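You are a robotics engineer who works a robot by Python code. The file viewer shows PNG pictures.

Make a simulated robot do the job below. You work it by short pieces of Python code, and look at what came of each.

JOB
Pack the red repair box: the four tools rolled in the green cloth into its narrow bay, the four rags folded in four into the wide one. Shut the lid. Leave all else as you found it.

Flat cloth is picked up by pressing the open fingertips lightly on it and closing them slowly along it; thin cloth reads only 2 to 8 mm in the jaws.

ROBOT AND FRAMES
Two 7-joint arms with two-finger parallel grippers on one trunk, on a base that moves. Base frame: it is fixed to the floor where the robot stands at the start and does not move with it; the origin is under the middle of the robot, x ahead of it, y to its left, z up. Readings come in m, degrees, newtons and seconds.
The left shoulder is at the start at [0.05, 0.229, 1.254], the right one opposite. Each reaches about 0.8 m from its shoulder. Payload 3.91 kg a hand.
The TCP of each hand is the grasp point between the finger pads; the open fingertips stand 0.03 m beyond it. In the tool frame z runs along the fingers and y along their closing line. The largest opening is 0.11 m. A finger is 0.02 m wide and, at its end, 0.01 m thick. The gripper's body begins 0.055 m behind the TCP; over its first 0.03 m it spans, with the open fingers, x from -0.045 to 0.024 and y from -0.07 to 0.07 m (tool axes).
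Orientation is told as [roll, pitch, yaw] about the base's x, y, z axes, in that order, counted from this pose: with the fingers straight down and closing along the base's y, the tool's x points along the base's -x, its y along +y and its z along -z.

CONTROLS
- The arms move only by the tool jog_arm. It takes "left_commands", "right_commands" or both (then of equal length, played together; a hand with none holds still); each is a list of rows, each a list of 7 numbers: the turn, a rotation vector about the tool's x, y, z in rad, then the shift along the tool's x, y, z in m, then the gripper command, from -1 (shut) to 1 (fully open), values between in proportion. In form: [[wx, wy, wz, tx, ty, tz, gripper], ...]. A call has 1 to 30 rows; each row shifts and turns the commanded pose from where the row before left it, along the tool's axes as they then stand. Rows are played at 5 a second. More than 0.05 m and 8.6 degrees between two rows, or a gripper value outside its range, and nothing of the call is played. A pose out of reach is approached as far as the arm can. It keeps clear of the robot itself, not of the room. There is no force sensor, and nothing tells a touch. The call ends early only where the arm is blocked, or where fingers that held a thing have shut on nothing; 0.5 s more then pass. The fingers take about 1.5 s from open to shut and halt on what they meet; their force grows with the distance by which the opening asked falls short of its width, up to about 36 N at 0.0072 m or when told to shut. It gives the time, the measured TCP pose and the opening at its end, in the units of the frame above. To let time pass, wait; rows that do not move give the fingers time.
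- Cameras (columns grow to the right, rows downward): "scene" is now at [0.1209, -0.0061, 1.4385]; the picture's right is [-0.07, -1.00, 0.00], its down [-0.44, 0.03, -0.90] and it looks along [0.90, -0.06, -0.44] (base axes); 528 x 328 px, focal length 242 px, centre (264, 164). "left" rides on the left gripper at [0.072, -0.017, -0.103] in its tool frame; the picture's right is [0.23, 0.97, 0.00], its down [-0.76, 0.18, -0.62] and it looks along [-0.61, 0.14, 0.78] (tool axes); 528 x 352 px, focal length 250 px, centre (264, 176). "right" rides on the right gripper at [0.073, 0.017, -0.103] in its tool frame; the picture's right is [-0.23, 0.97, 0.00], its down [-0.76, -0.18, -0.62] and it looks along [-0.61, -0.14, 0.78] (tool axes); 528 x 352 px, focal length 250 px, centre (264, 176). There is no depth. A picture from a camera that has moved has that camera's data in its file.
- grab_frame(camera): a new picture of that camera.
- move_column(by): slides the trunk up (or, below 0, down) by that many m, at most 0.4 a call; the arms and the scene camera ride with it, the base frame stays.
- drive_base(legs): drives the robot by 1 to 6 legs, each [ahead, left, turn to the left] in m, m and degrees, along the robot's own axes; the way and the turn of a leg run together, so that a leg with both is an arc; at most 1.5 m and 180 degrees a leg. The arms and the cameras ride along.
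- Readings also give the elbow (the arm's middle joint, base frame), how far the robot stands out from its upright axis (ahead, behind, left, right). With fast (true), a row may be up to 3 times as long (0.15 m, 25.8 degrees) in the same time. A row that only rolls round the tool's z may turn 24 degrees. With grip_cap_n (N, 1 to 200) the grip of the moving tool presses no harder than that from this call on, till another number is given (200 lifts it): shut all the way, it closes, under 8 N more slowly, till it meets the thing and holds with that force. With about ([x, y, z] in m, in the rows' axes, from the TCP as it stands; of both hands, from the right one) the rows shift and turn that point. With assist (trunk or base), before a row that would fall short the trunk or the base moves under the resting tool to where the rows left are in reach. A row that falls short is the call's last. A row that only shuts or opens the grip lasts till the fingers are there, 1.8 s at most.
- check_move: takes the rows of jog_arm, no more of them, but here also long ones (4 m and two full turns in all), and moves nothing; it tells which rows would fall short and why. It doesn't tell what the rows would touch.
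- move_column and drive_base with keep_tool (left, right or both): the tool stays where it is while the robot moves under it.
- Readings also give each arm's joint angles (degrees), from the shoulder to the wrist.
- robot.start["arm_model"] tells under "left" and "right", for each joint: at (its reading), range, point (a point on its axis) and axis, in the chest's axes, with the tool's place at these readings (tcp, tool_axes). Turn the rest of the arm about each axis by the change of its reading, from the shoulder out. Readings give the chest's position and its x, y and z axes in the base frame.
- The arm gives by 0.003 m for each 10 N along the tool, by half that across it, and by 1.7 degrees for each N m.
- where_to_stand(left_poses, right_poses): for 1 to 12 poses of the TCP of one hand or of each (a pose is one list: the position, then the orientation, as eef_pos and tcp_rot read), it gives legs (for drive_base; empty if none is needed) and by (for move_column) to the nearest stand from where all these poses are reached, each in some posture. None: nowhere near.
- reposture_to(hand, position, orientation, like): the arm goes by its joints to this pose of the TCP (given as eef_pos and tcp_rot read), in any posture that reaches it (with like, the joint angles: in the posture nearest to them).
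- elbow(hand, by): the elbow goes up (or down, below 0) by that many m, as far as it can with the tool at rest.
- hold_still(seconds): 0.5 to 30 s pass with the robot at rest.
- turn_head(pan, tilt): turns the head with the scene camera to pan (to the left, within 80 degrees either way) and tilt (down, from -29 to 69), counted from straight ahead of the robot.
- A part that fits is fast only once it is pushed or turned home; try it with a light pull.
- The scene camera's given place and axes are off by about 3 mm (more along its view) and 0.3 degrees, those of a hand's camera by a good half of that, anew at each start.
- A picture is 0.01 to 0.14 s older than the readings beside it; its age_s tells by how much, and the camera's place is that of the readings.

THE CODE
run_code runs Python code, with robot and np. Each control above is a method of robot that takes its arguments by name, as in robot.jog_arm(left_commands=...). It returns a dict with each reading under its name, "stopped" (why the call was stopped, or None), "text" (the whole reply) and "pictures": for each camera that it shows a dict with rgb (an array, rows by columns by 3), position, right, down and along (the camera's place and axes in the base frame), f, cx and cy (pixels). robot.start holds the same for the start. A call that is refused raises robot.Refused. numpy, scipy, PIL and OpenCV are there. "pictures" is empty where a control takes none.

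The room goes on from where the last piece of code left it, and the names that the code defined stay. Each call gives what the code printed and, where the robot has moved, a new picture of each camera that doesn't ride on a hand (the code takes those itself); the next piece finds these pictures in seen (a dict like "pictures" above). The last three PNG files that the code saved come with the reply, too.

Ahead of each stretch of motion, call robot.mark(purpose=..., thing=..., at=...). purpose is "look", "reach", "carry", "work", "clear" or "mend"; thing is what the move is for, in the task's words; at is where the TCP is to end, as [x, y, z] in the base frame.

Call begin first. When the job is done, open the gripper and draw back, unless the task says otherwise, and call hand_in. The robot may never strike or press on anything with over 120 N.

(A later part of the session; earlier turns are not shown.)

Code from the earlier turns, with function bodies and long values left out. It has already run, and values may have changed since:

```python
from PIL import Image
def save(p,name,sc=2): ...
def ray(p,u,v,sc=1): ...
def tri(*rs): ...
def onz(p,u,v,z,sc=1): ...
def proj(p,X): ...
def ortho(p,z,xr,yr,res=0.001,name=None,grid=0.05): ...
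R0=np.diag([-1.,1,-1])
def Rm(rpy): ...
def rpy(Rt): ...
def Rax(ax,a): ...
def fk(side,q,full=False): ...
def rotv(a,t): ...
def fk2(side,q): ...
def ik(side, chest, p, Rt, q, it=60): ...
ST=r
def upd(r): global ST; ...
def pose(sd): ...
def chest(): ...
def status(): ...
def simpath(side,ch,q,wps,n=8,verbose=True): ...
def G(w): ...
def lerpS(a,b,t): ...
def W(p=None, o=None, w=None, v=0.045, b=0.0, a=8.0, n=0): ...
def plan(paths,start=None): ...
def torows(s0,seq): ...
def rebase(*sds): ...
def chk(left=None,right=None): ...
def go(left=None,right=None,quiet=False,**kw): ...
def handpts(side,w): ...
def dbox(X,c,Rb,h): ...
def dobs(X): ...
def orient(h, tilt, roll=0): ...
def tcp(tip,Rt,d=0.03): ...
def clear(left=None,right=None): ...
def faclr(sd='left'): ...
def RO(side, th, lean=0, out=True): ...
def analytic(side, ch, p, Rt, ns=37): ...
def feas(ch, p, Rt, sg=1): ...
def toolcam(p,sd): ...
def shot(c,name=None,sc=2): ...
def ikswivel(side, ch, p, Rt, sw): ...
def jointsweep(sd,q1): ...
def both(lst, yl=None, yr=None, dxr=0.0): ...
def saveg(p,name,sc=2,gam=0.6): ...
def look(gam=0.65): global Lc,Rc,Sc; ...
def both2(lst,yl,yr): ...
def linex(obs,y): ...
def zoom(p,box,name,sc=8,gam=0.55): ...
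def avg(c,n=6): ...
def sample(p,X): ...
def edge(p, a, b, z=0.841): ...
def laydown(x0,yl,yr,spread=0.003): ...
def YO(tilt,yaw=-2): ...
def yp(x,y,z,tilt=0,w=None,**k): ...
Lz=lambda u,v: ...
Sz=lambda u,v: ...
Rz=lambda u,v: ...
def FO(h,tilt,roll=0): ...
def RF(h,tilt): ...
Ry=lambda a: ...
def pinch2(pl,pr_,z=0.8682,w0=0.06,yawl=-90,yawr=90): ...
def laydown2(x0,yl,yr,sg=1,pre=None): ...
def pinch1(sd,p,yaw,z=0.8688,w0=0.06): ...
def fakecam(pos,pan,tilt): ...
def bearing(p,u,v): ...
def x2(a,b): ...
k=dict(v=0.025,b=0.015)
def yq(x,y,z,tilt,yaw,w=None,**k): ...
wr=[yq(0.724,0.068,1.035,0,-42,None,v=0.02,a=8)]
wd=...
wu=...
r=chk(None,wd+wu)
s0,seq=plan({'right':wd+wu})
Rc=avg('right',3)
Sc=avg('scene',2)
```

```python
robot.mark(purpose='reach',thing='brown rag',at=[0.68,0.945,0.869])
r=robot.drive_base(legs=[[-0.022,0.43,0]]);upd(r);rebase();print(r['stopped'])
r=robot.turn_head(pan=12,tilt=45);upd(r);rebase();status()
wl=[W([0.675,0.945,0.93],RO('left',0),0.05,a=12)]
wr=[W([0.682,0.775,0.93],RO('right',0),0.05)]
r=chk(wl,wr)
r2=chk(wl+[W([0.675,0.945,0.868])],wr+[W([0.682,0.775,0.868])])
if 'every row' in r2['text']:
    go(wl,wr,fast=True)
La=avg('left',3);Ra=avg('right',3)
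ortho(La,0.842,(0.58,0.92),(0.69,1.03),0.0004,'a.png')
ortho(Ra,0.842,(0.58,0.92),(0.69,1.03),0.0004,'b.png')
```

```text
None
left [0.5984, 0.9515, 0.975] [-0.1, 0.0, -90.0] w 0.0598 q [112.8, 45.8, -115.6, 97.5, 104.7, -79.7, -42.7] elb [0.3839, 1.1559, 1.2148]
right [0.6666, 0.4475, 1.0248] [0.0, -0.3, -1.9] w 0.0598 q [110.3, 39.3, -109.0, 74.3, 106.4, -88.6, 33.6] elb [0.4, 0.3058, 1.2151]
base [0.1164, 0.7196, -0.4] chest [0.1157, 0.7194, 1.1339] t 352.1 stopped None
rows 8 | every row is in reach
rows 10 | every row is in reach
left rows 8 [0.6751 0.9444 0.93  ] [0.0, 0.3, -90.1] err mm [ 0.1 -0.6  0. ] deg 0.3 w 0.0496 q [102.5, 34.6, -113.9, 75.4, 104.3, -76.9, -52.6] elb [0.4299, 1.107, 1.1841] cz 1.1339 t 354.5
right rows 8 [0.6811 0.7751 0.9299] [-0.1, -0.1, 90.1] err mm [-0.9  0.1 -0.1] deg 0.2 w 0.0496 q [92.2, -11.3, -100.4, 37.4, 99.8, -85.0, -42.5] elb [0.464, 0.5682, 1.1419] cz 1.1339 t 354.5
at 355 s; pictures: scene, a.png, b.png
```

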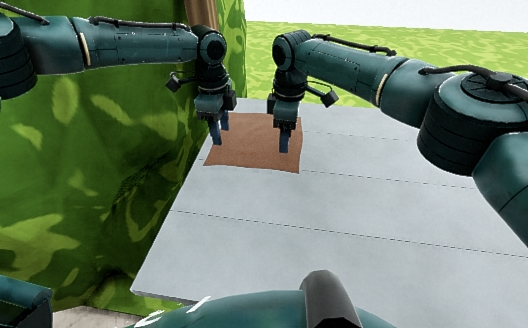

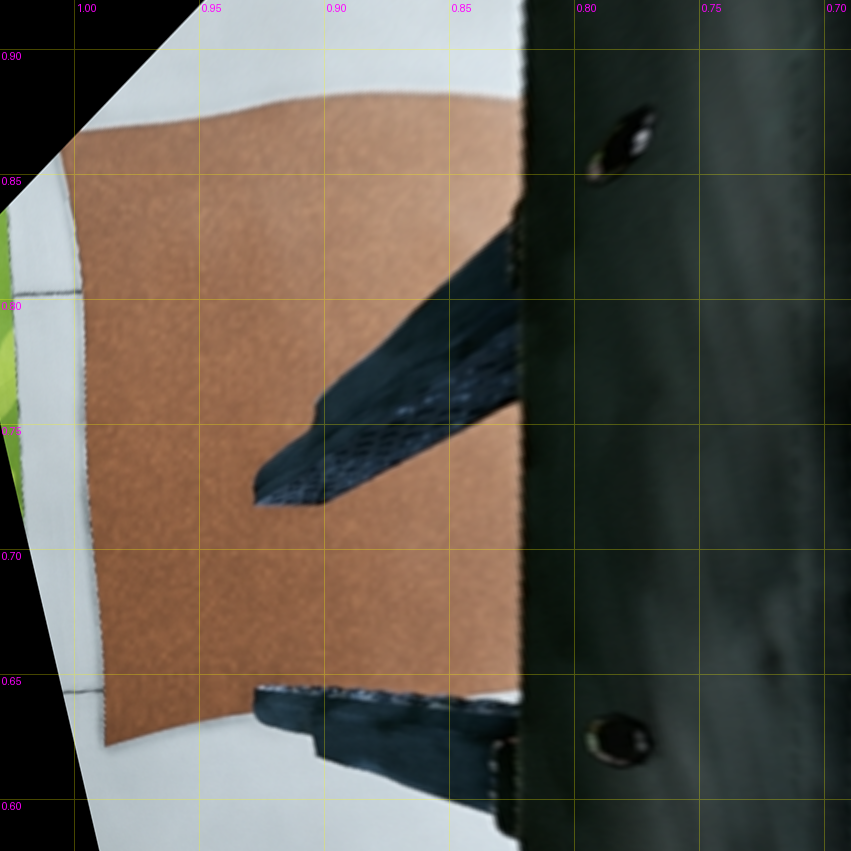

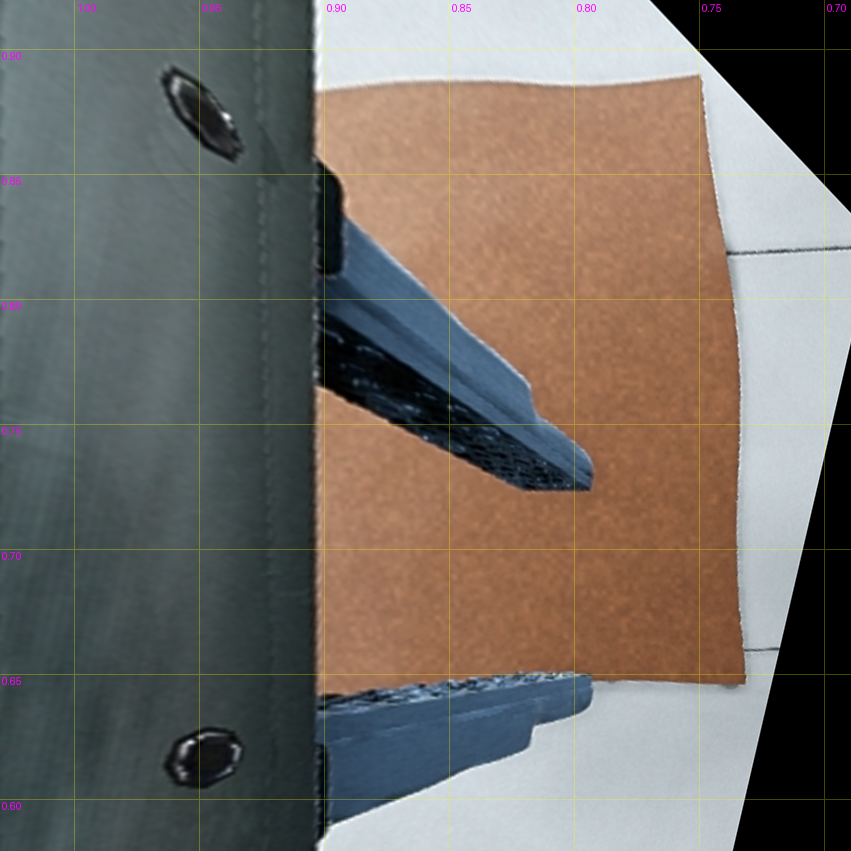

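```python
a,b=RO('left',0),RO('right',0)
go([W([0.675,0.945,0.879],a,None,v=0.03,b=0.004),W([0.675,0.945,0.8686],a,None,v=0.006)],[W([0.686,0.775,0.879],b),W([0.686,0.775,0.8686],b)])
el,er=pose('left')[0][2]-0.8686,pose('right')[0][2]-0.8686;print(el,er)
if min(el,er)>0.0002 and max(el,er)<0.005:
    robot.mark(purpose='work',thing='brown rag',at=[0.533,0.915,0.869])
    a2,b2=Ry(-94.5),Ry(85.5)
    go([W([0.533,0.915,0.8686],a2,None,v=0.018),W([0.533,0.915,0.892],a2,None,v=0.02,b=0.01),W([0.605,0.925,0.925],a,0.06,v=0.03)],
       [W([0.5305,0.7447,0.8686],b2),W([0.5305,0.7447,0.892],b2),W([0.605,0.742,0.925],b,0.06)])
La=avg('left',3);Ra=avg('right',3)
ortho(La,0.842,(0.44,0.78),(0.66,1.0),0.0004,'a.png')
ortho(Ra,0.842,(0.44,0.78),(0.66,1.0),0.0004,'b.png')
```

```text
left rows 4 [0.6751 0.9453 0.8696] [0.0, 0.2, -90.1] err mm [0.1 0.3 1. ] deg 0.2 w 0.0499 q [97.0, 33.1, -116.8, 73.4, 102.7, -70.1, -52.9] elb [0.438, 1.1, 1.158] cz 1.134 t 355.7
right rows 4 [0.6856 0.7748 0.8693] [-0.2, -0.1, 90.0] err mm [-0.4 -0.2  0.7] deg 0.2 w 0.0496 q [85.4, -14.3, -102.2, 30.5, 97.2, -80.4, -45.9] elb [0.459, 0.5831, 1.1062] cz 1.134 t 355.7
0.0010000000000000009 0.0006999999999999229
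left rows 13 [0.605  0.9247 0.9256] [-0.2, 0.1, -90.3] err mm [ 0.  -0.3  0.6] deg 0.4 w 0.0601 q [107.4, 40.8, -117.4, 95.7, 102.0, -73.5, -39.8] elb [0.4071, 1.1351, 1.1978] cz 1.133 t 358.7
right rows 13 [0.6057 0.742  0.9253] [0.2, 0.0, 90.1] err mm [0.7 0.  0.3] deg 0.2 w 0.0598 q [97.1, 5.3, -103.7, 74.5, 100.6, -79.6, -23.2] elb [0.4718, 0.4779, 1.1669] cz 1.133 t 358.7
at 359 s; pictures: scene, a.png, b.png
```

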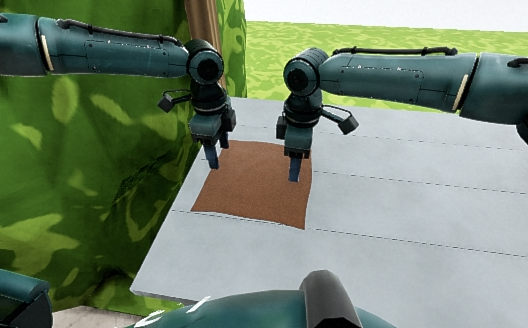

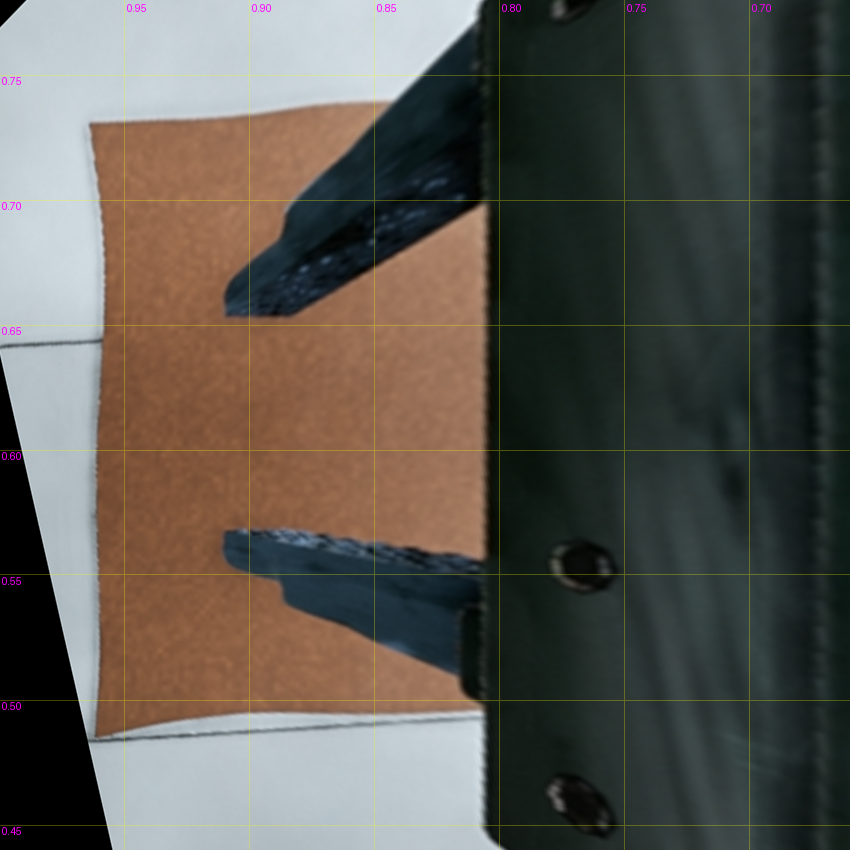

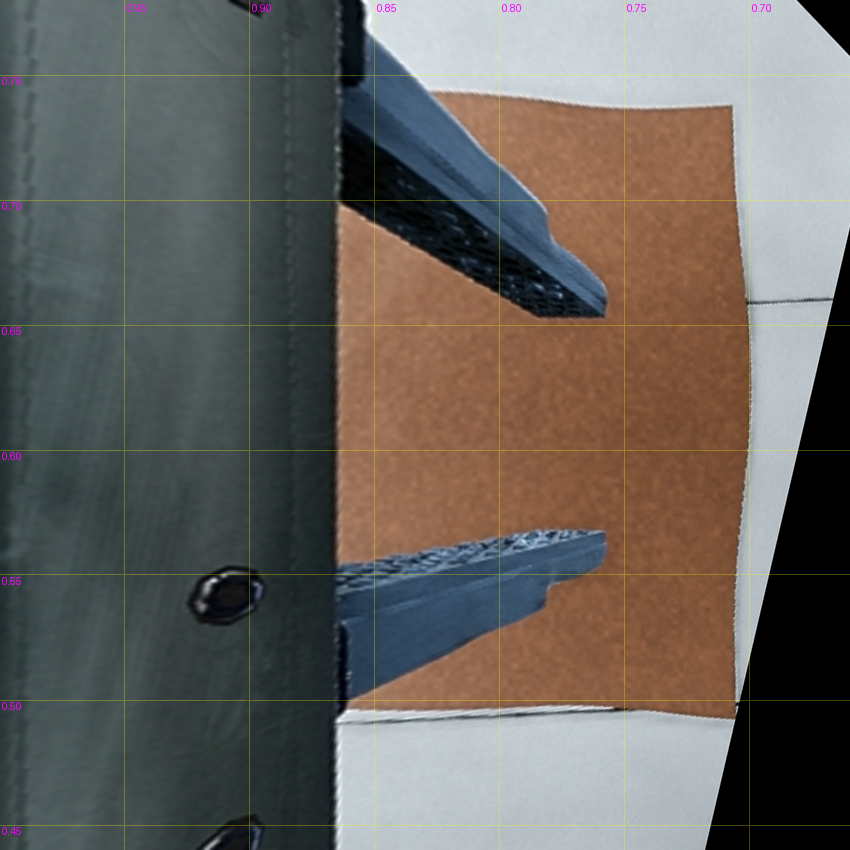

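```python
robot.mark(purpose='reach',thing='brown rag',at=[0.612,0.92,0.868])
pinch2((0.612,0.920),(0.616,0.743),z=0.8678)
print(ST['left_grip_width'],ST['right_grip_width'])
L1=shot('left');R1=shot('right')
ortho(L1,0.842,(0.44,0.78),(0.66,1.0),0.0004,'a.png')
ortho(R1,0.842,(0.44,0.78),(0.66,1.0),0.0004,'b.png')
if min(ST['left_grip_width'],ST['right_grip_width'])>0.0015:
    wl,wr=both([(0.613,0.90,0,None,dict(v=0.02,b=0.02))],0.92,0.743,0.003)
    a,b=both([(0.615,0.968,0,None,dict(v=0.025))],0.875,0.697);wl+=a;wr+=b
    robot.mark(purpose='work',thing='brown rag',at=[0.615,0.875,0.998])
    go(wl,wr)
L2=shot('left');R2=shot('right')
im=np.concatenate([L2['rgb'][:,130:400],R2['rgb'][:,130:400]],1)[:220];Image.fromarray(im).resize((1620,660),Image.BICUBIC).save('c.png')
```

```text
left rows 4 [0.6122 0.9204 0.8692] [0.0, 0.1, -90.3] err mm [0.2 0.4 1.4] deg 0.3 w 0.0601 q [100.5, 38.2, -118.7, 92.1, 98.0, -67.9, -39.5] elb [0.421, 1.1241, 1.1701] cz 1.1332 t 360.0
right rows 4 [0.6162 0.7434 0.869 ] [0.0, 0.0, 90.0] err mm [0.2 0.4 1.2] deg 0.0 w 0.0598 q [91.6, 2.9, -107.3, 69.3, 97.9, -74.6, -25.5] elb [0.4741, 0.4899, 1.1359] cz 1.1332 t 360.0
press err 0.0013999999999999568 0.0011999999999999789
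left rows 9 [0.6118 0.9197 0.8692] [0.1, 0.0, -90.1] err mm [-0.2 -0.3  1.4] deg 0.1 w 0.0022 q [100.4, 38.3, -118.5, 92.4, 97.7, -67.8, -39.0] elb [0.4209, 1.1241, 1.169] cz 1.133 t 364.4
right rows 9 [0.6154 0.7438 0.8692] [-0.3, 0.0, 89.9] err mm [-0.6  0.8  1.4] deg 0.3 w 0.0025 q [91.6, 3.1, -107.2, 69.8, 97.5, -74.5, -24.9] elb [0.4741, 0.4899, 1.1359] cz 1.133 t 364.4
0.0022 0.0025
left rows 7 [0.6155 0.8749 0.9987] [-0.2, 0.0, -89.9] err mm [ 0.5 -0.1  0.7] deg 0.2 w 0.0022 q [112.7, 33.2, -112.3, 90.6, 109.1, -81.0, -37.2] elb [0.4211, 1.1001, 1.23] cz 1.133 t 366.3
right rows 7 [0.6149 0.6973 0.9979] [0.2, 0.0, 89.8] err mm [-0.1  0.3 -0.1] deg 0.3 w 0.0025 q [104.1, 12.5, -100.4, 77.7, 105.2, -86.1, -27.0] elb [0.462, 0.439, 1.2041] cz 1.133 t 366.3
at 366 s; pictures: scene, a.png, b.png, c.png
```

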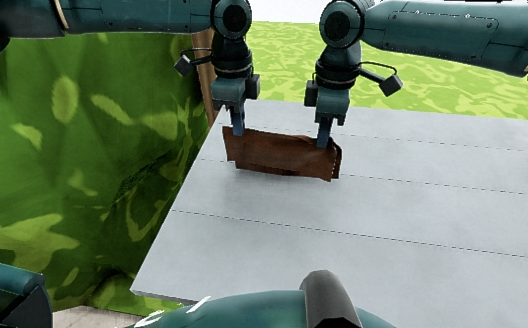

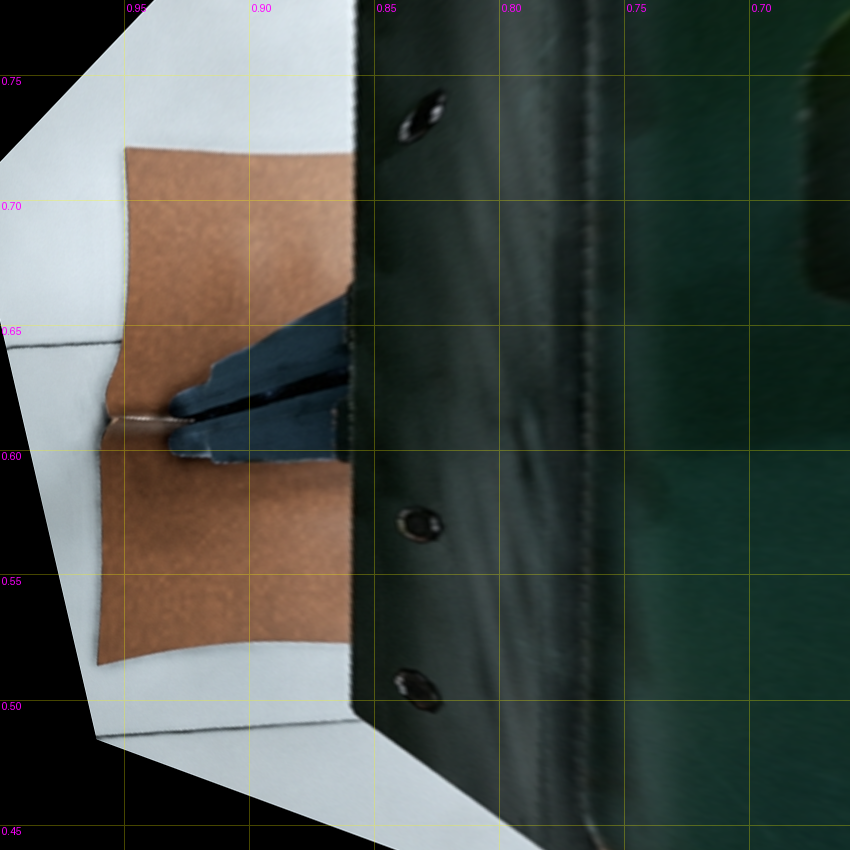

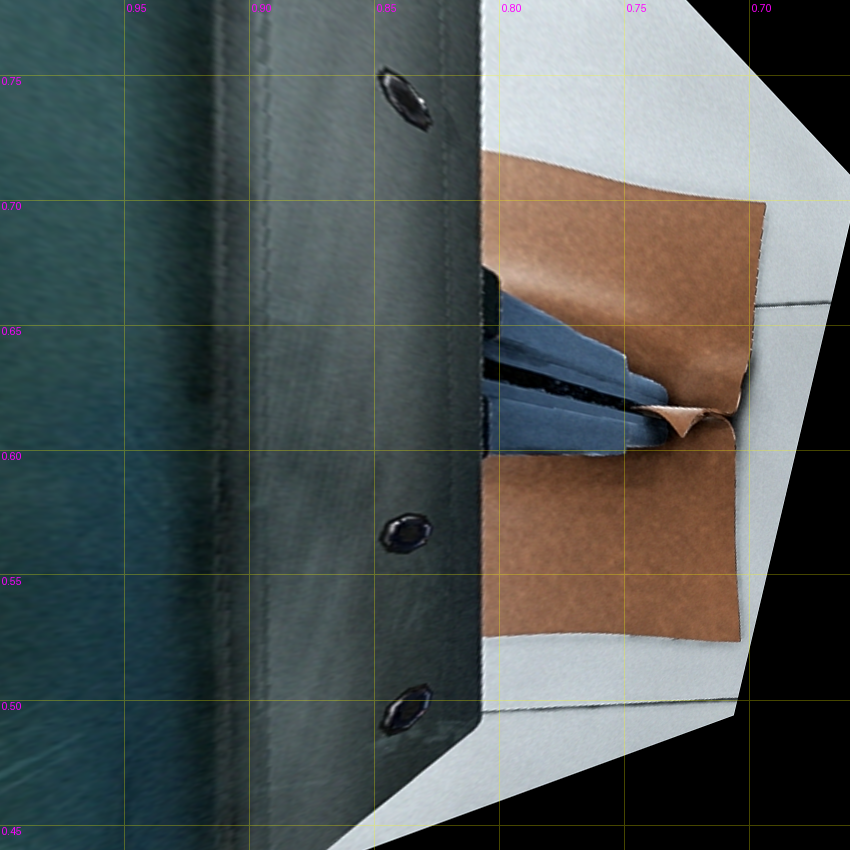

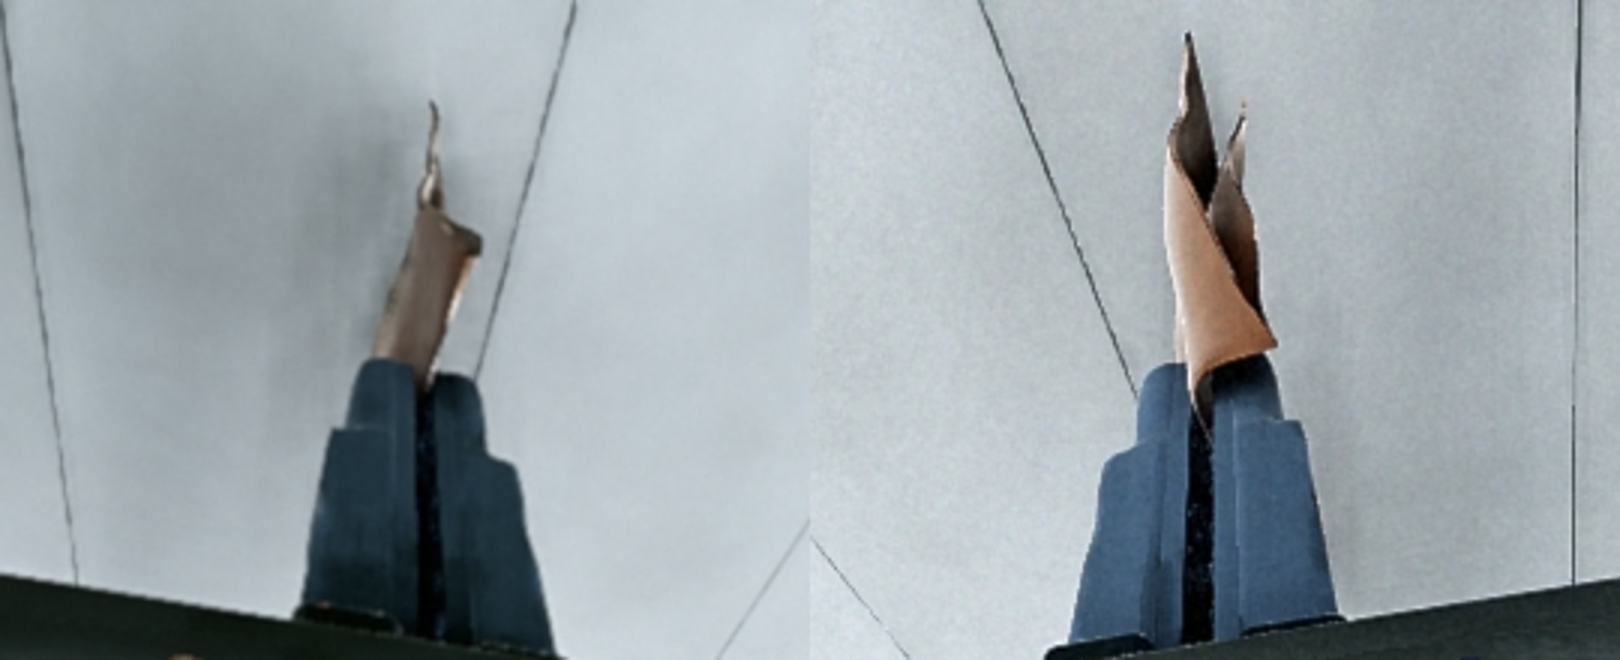

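```python
x0=0.612
a,b=both([(x0,0.945,-3,None,k),(x0-0.024,0.922,-7,None,k),(x0-0.085,0.868,-20,None,k),(x0-0.112,0.850,-28,None,dict(v=0.02)),(x0-0.115,0.853,-28,0.018,dict(n=2)),(x0-0.133,0.885,-18,0.025,dict(v=0.02,b=0.015))],0.862,0.684);wl=a;wr=b
wl.append(W([0.53,0.965,0.975],RO('left',0),0.05,a=12));wr.append(W([0.552,0.768,0.95],Rm([0,0,0]),0.06))
r=chk(wl,wr);clear(wl,wr)
if 'every row' in r['text']:
    robot.mark(purpose='work',thing='brown rag',at=[0.486,0.862,0.877])
    go(wl,wr,fast=True)
    Ra=avg('right',3);Sa=avg('scene',3)
    ortho(Ra,0.843,(0.44,0.67),(0.60,0.94),0.0003,'a.png',0.02)
    ortho(Sa,0.843,(0.44,0.67),(0.60,0.94),0.0003,'b.png',0.02)
```

```text
rows 20 | every row is in reach
left box clr 0.693 at row 6/20 body over table 0.057 tips 0.0041
right box clr 0.463 at row 5/20 body over table 0.057 tips 0.0041
left rows 20 [0.5304 0.9654 0.9749] [0.1, -0.1, -90.2] err mm [ 0.4  0.4 -0.1] deg 0.2 w 0.0499 q [120.9, 55.1, -121.9, 114.5, 103.4, -77.7, -36.6] elb [0.3399, 1.1909, 1.2231] cz 1.1341 t 373.5
right rows 20 [0.5521 0.7681 0.9496] [0.0, 0.3, -0.2] err mm [ 0.1  0.1 -0.4] deg 0.4 w 0.0601 q [98.1, 4.8, -99.0, 84.4, 99.2, -82.7, 78.1] elb [0.471, 0.481, 1.1751] cz 1.1341 t 373.5
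at 373 s; pictures: scene, a.png, b.png
```

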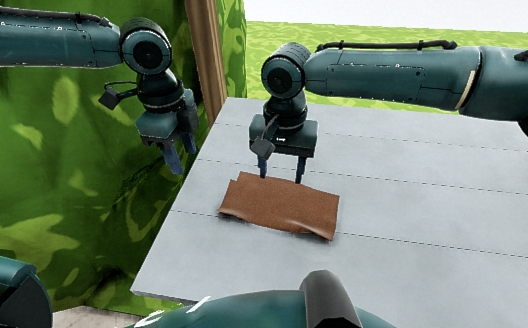

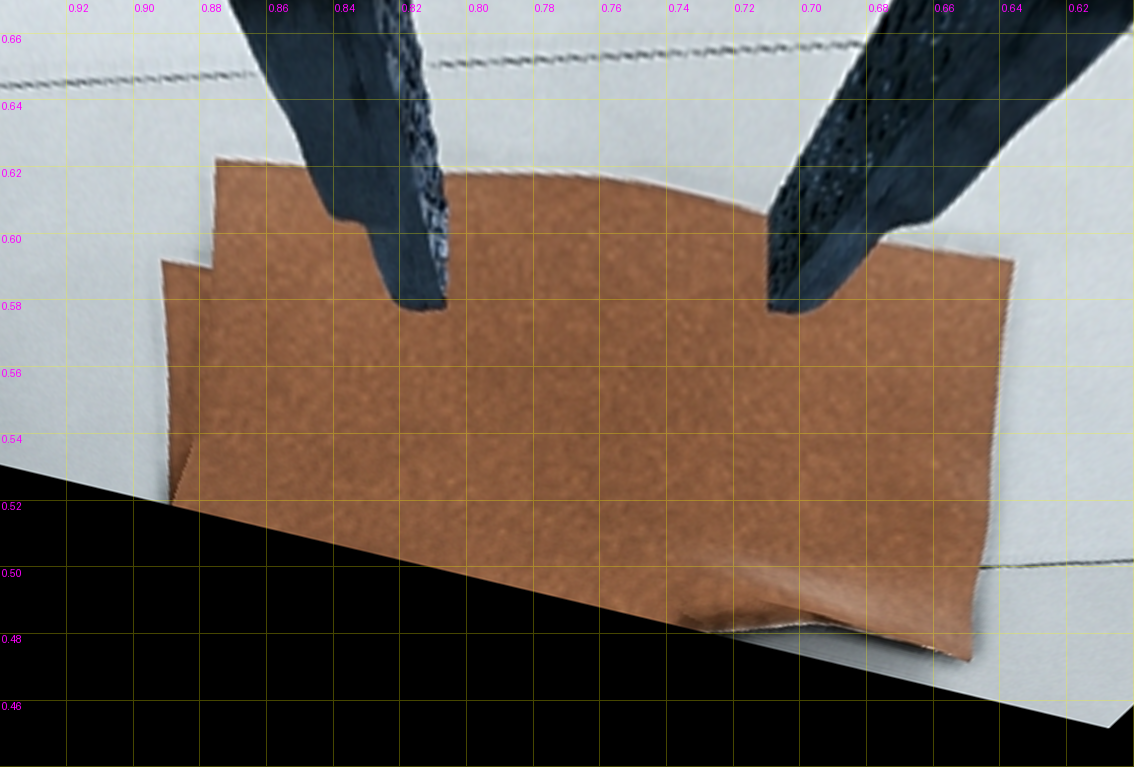

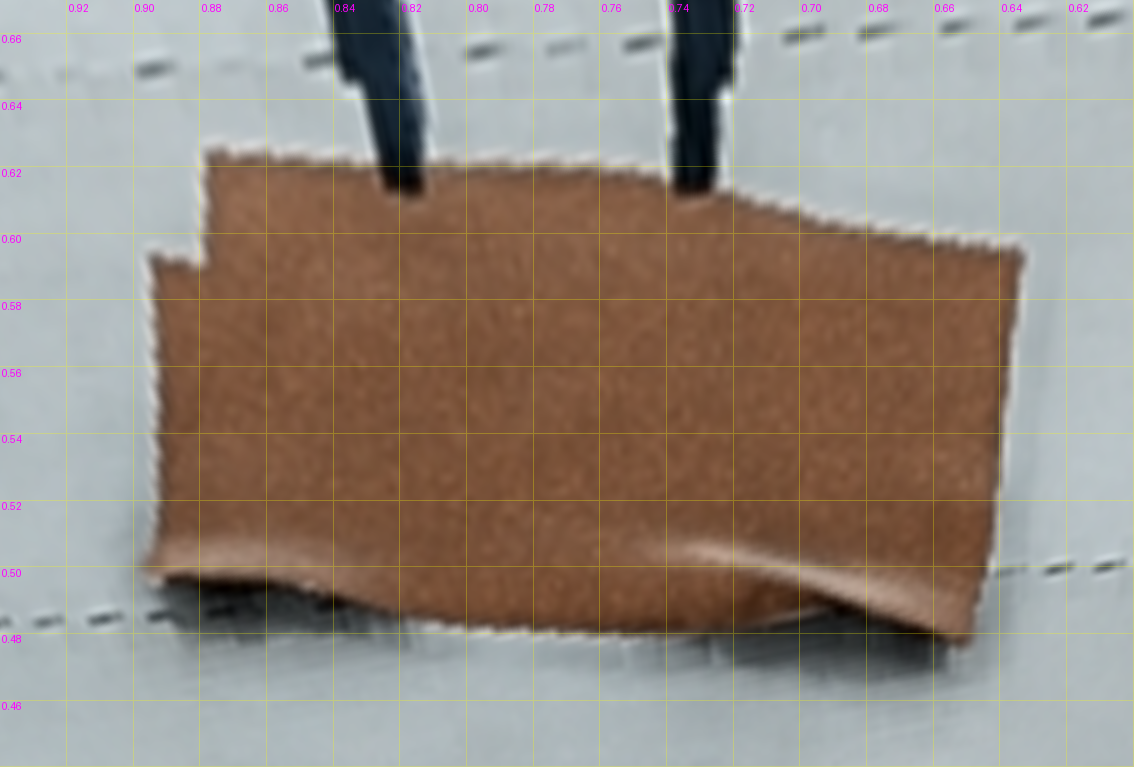

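```python
La=avg('left',4)
ortho(La,0.842,(0.46,0.66),(0.78,0.95),0.0002,'a.png',0.01)
zoom(La,(190,90,370,230),'b.png',6,0.8)
```

```text
at 373 s; pictures: a.png, b.png
```

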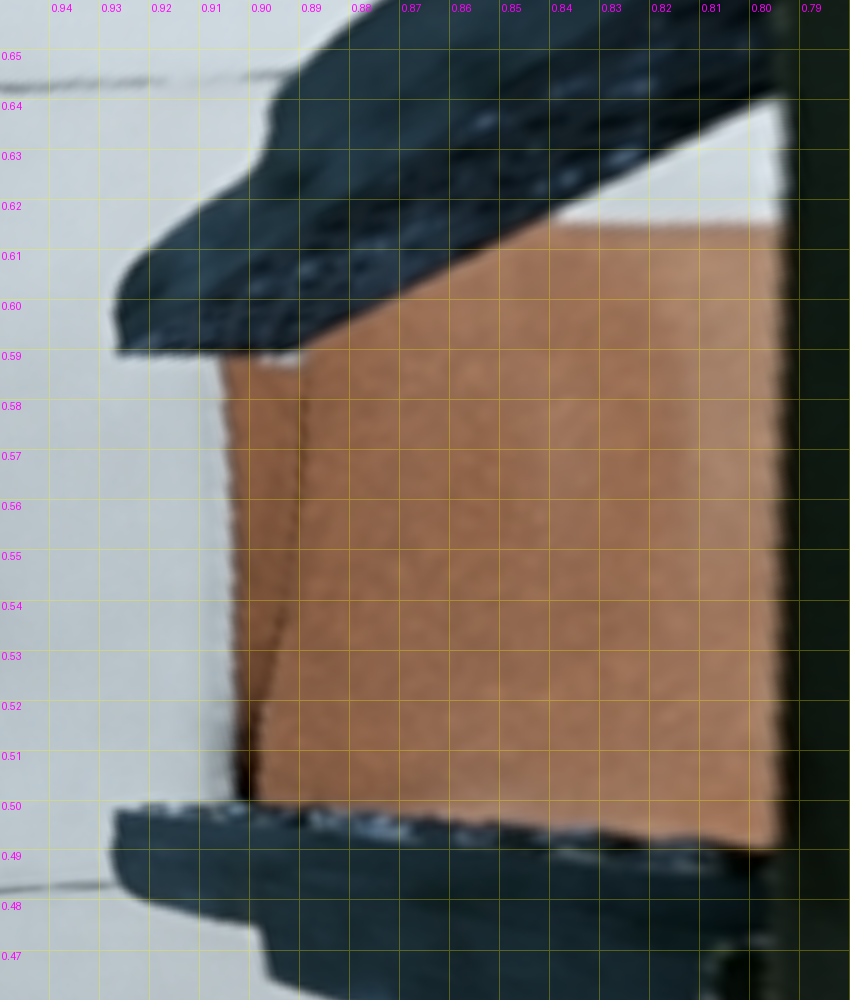

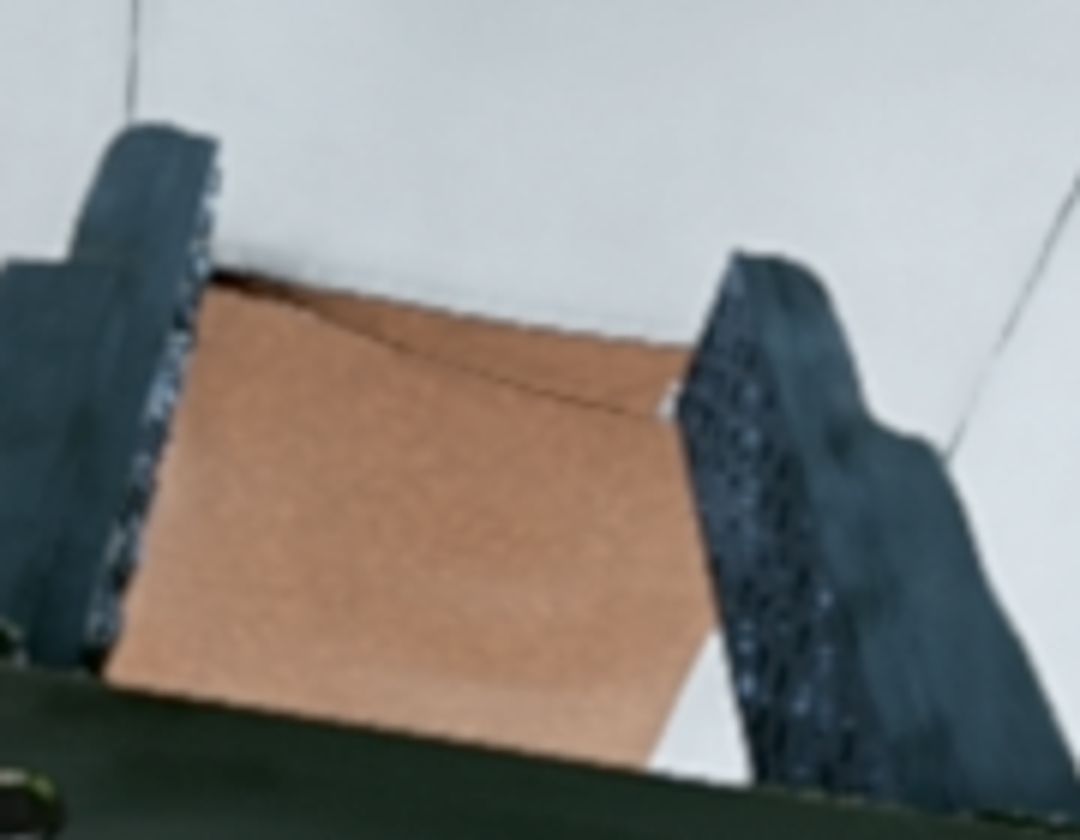

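```python
Rq=Ry(-117)
robot.mark(purpose='work',thing='brown rag',at=[0.577,0.897,0.869])
go([W([0.5875,0.892,0.885],Rq,0.052,v=0.03,b=0.006),W([0.5875,0.892,0.8682],Rq,0.052,v=0.006)],[W([0.55,0.735,0.95]),W([0.55,0.735,0.95])])
e=pose('left')[0][2]-0.8682;print(e)
if 0.0004<e<0.005:
    go([W([0.577,0.8974,0.8682],Rq,0.028,n=5),W([0.577,0.8974,0.8682],Rq,0.028,n=1),W([0.577,0.8974,0.895],Rq,None,v=0.02,b=0.012),W([0.55,0.965,0.975],RO('left',0),0.04)])
Ra=avg('right',3);Sa=avg('scene',3)
ortho(Ra,0.843,(0.44,0.67),(0.60,0.94),0.0003,'a.png',0.02)
ortho(Sa,0.843,(0.44,0.67),(0.60,0.94),0.0003,'b.png',0.02)
```

```text
left rows 8 [0.5883 0.8917 0.8695] [-0.2, 0.1, -116.9] err mm [ 0.8 -0.3  1.3] deg 0.2 w 0.0499 q [103.0, 35.6, -121.5, 97.7, 98.2, -65.5, -59.1] elb [0.4268, 1.1121, 1.182] cz 1.1335 t 375.7
right rows 8 [0.5503 0.7348 0.95  ] [0.0, 0.1, 0.1] err mm [ 0.3 -0.2  0. ] deg 0.1 w 0.0601 q [99.2, 10.7, -100.0, 90.4, 99.3, -81.8, 77.5] elb [0.468, 0.4489, 1.18] cz 1.1335 t 375.7
0.0013000000000000789
left rows 11 [0.5503 0.9652 0.9748] [-0.3, 0.1, -90.0] err mm [ 0.3  0.2 -0.2] deg 0.3 w 0.0403 q [119.3, 52.5, -121.2, 109.4, 104.4, -78.0, -38.9] elb [0.352, 1.182, 1.224] cz 1.1338 t 378.4
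at 378 s; pictures: scene, a.png, b.png
```

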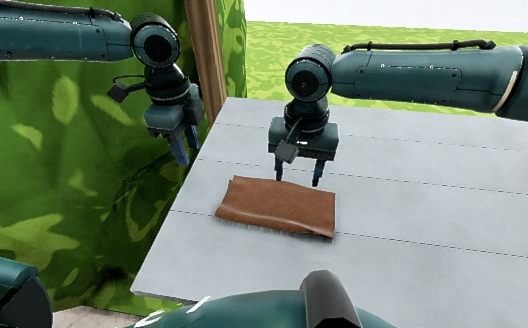

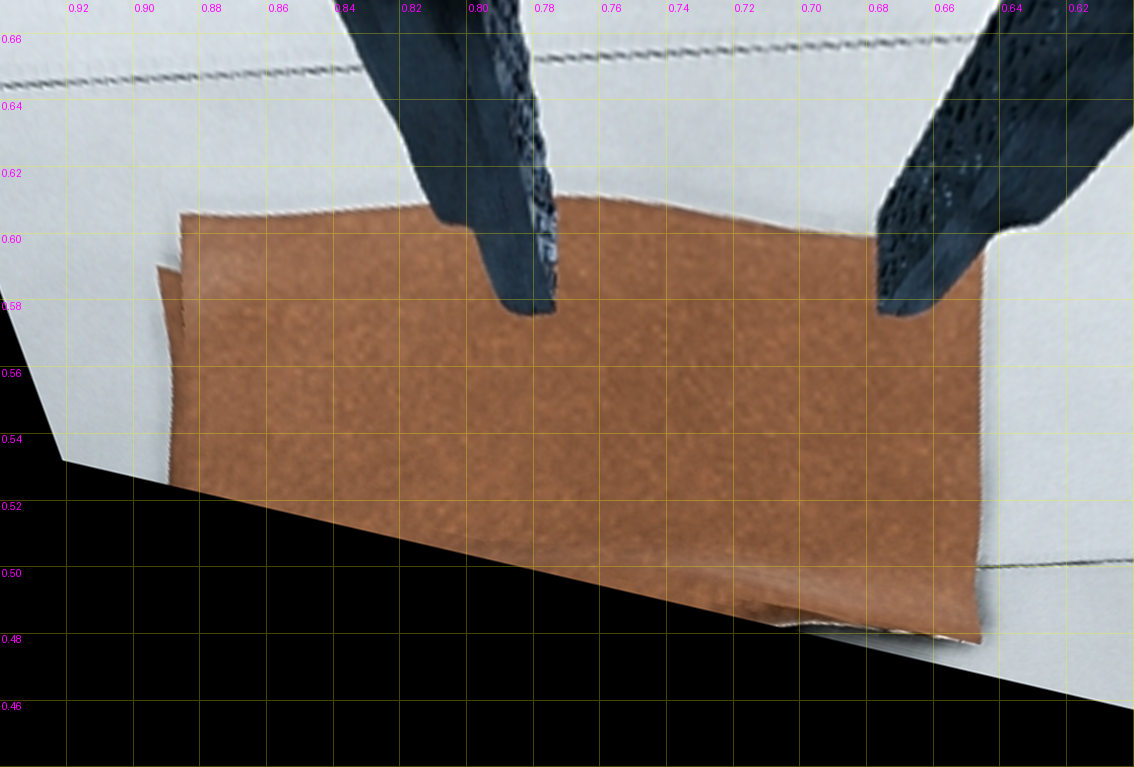

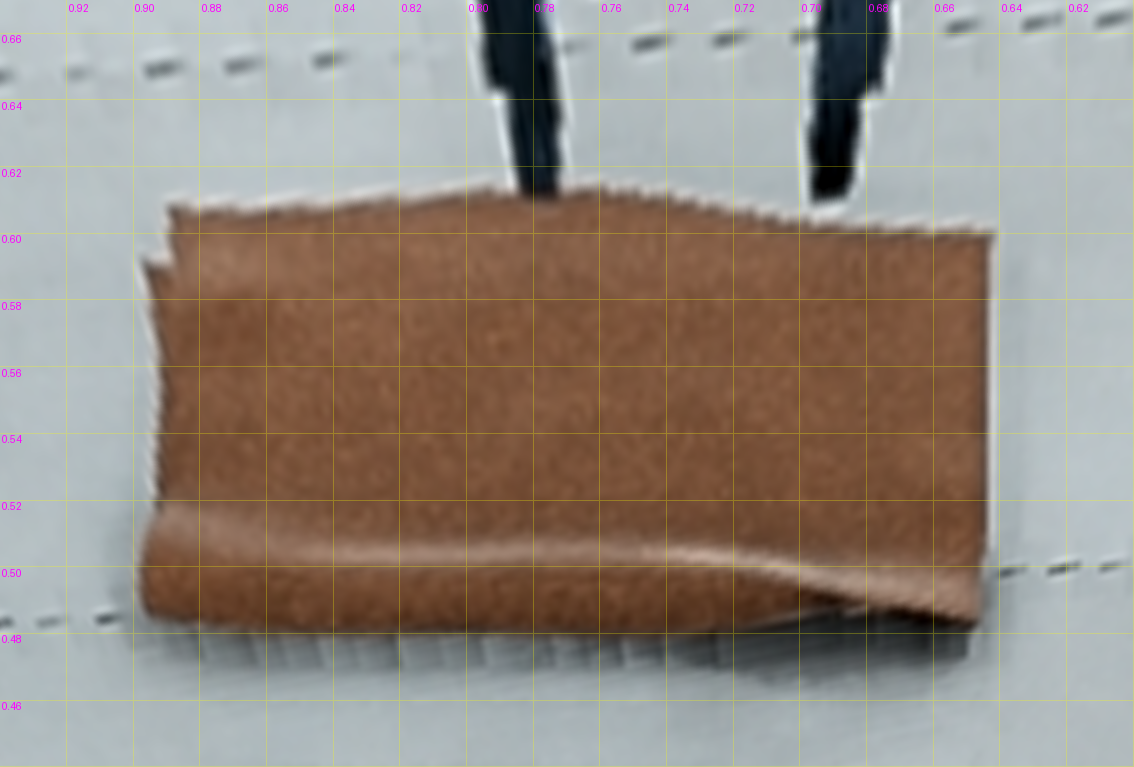

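```python
robot.mark(purpose='reach',thing='brown rag',at=[0.541,0.767,0.869])
pinch1('right',(0.541,0.767),0)
R1=shot('right');saveg(R1,'a.png',2,0.8)
if ST['right_grip_width']>0.003:
    wr=[yp(0.543,0.765,0.93,0,None,v=0.025,b=0.04),yp(0.60,0.62,1.05,0,None,v=0.04,b=0.05),yp(0.675,0.36,1.08,0,None,v=0.04)]
    r=chk(None,wr)
    if 'every row' in r['text']:
        robot.mark(purpose='carry',thing='brown rag',at=[0.716,-0.085,0.91])
        go(None,wr)
Rc=shot('right');Sc=shot('scene');saveg(Rc,'b.png',2,0.7);saveg(Sc,'c.png',3,0.7)
```

```text
right rows 5 [0.5412 0.7671 0.8703] [0.0, 0.1, 0.1] err mm [0.2 0.1 1.5] deg 0.1 w 0.0601 q [91.5, 4.0, -105.4, 85.6, 92.9, -74.8, 80.3] elb [0.474, 0.4849, 1.138] cz 1.1346 t 379.8
press err 0.0014999999999999458
right rows 9 [0.5415 0.7679 0.8713] [0.1, 0.0, 0.0] err mm [0.5 0.9 2.5] deg 0.1 w 0.0053 q [91.5, 4.1, -105.2, 85.7, 92.8, -74.9, 80.5] elb [0.474, 0.4849, 1.138] cz 1.1345 t 383.9
rows 16 | every row is in reach
right rows 16 [0.6753 0.3597 1.11  ] [0.0, 0.2, -1.8] err mm [ 0.3 -0.3  0. ] deg 0.3 w 0.0031 q [110.7, 41.3, -95.9, 57.5, 99.0, -105.1, 17.8] elb [0.393, 0.2981, 1.2191] cz 1.1344 t 387.8
at 388 s; pictures: scene, a.png, b.png, c.png
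```

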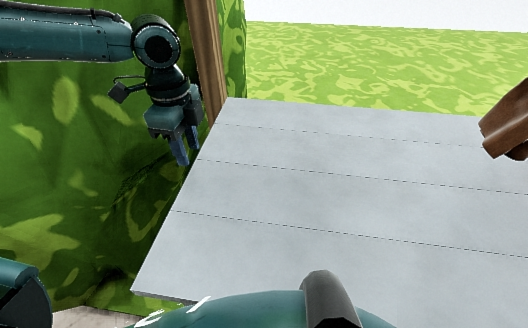

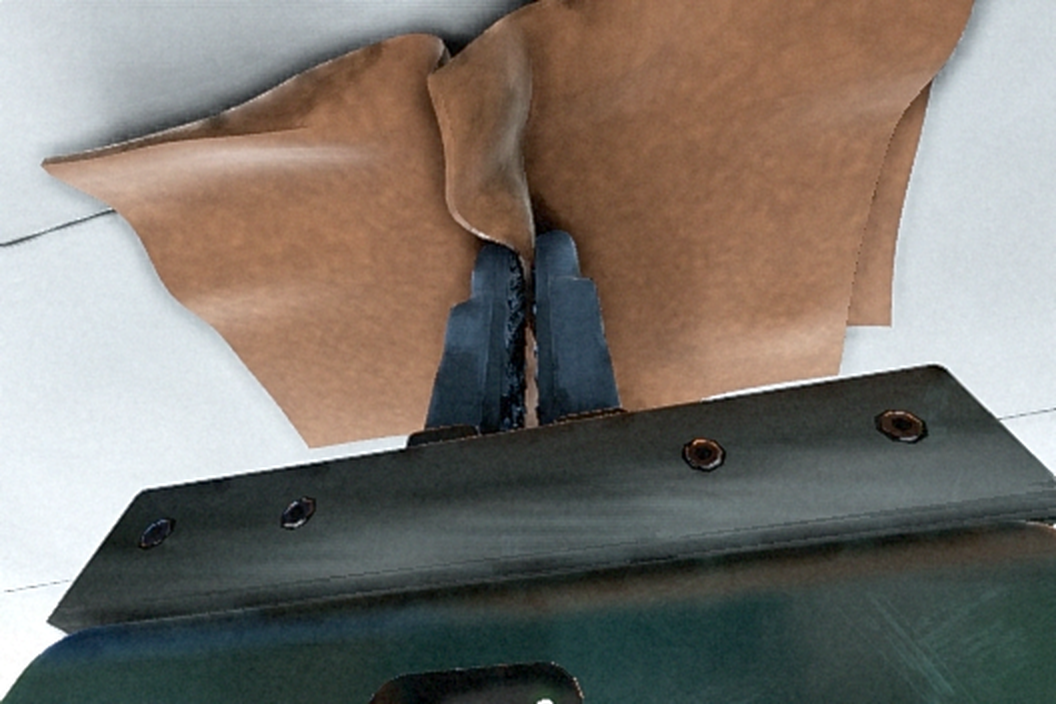

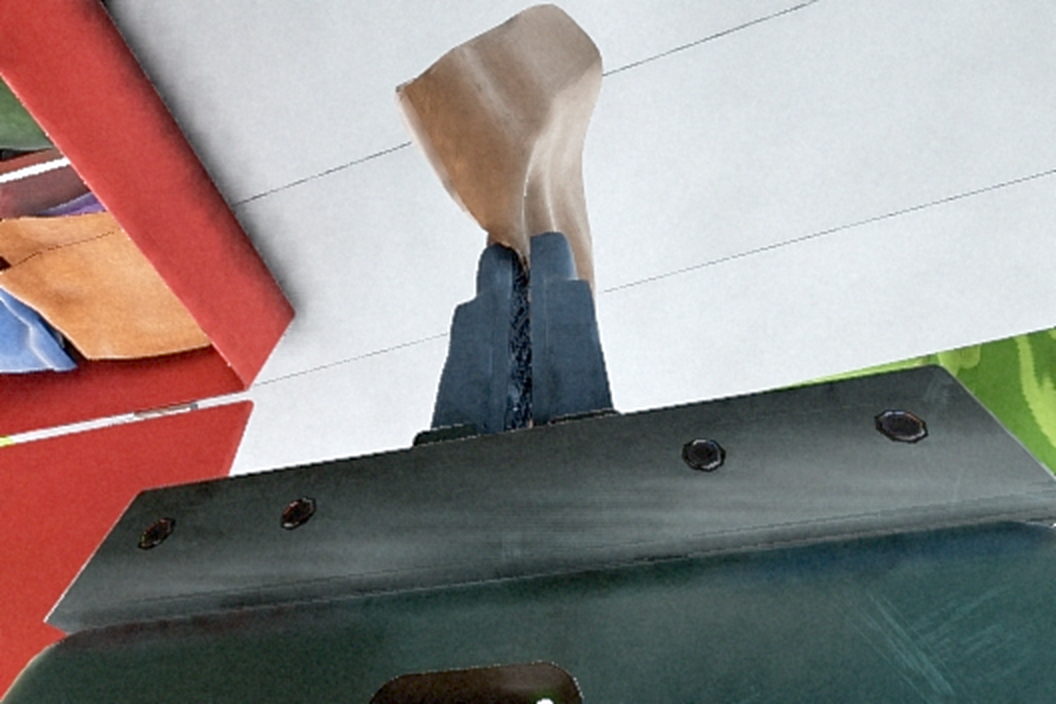

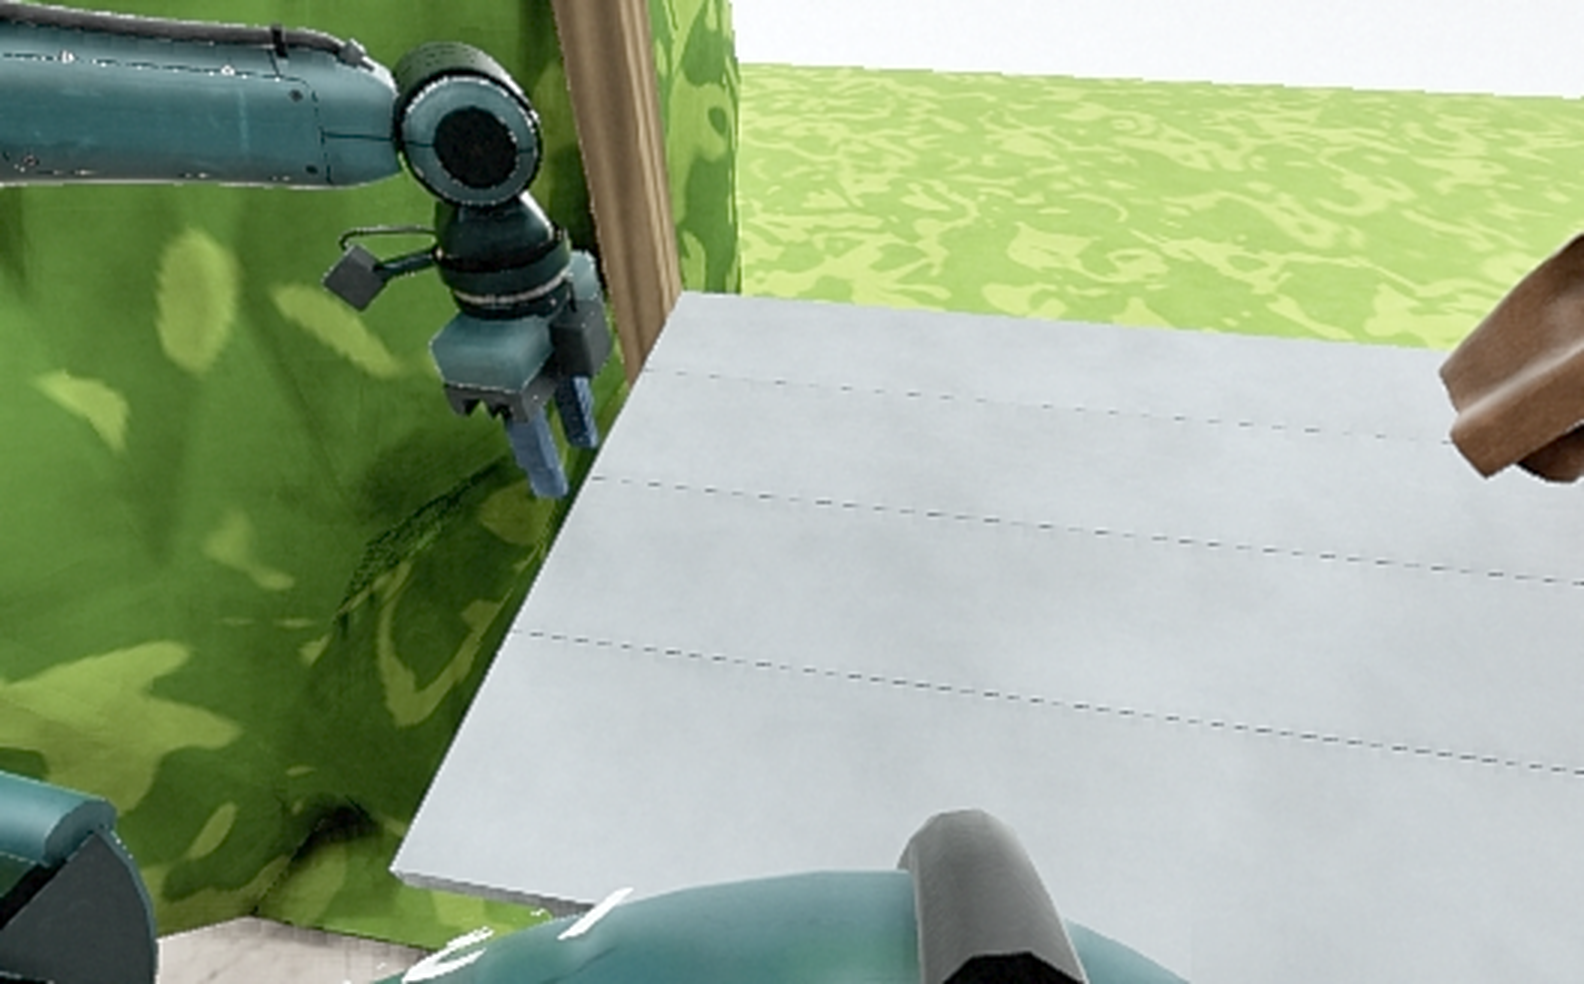

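```python
r=robot.turn_head(pan=-22,tilt=42);upd(r);rebase()
Ra=avg('right',3);Sa=avg('scene',3)
saveg(Sa,'c.png',3,0.7)
c=proj(Sa,pose('right')[0]-[0,0,0.08]).astype(int);print(c)
box=(c[0]-55,c[1]-55,c[0]+55,c[1]+55);zoom(Sa,box,'a.png',9,0.6);print(box)
zoom(Ra,(180,0,330,160),'b.png',6,0.9)
```

```text
[317  94]
(np.int64(262), np.int64(39), np.int64(372), np.int64(149))
at 391 s; pictures: scene, c.png, a.png, b.png
```

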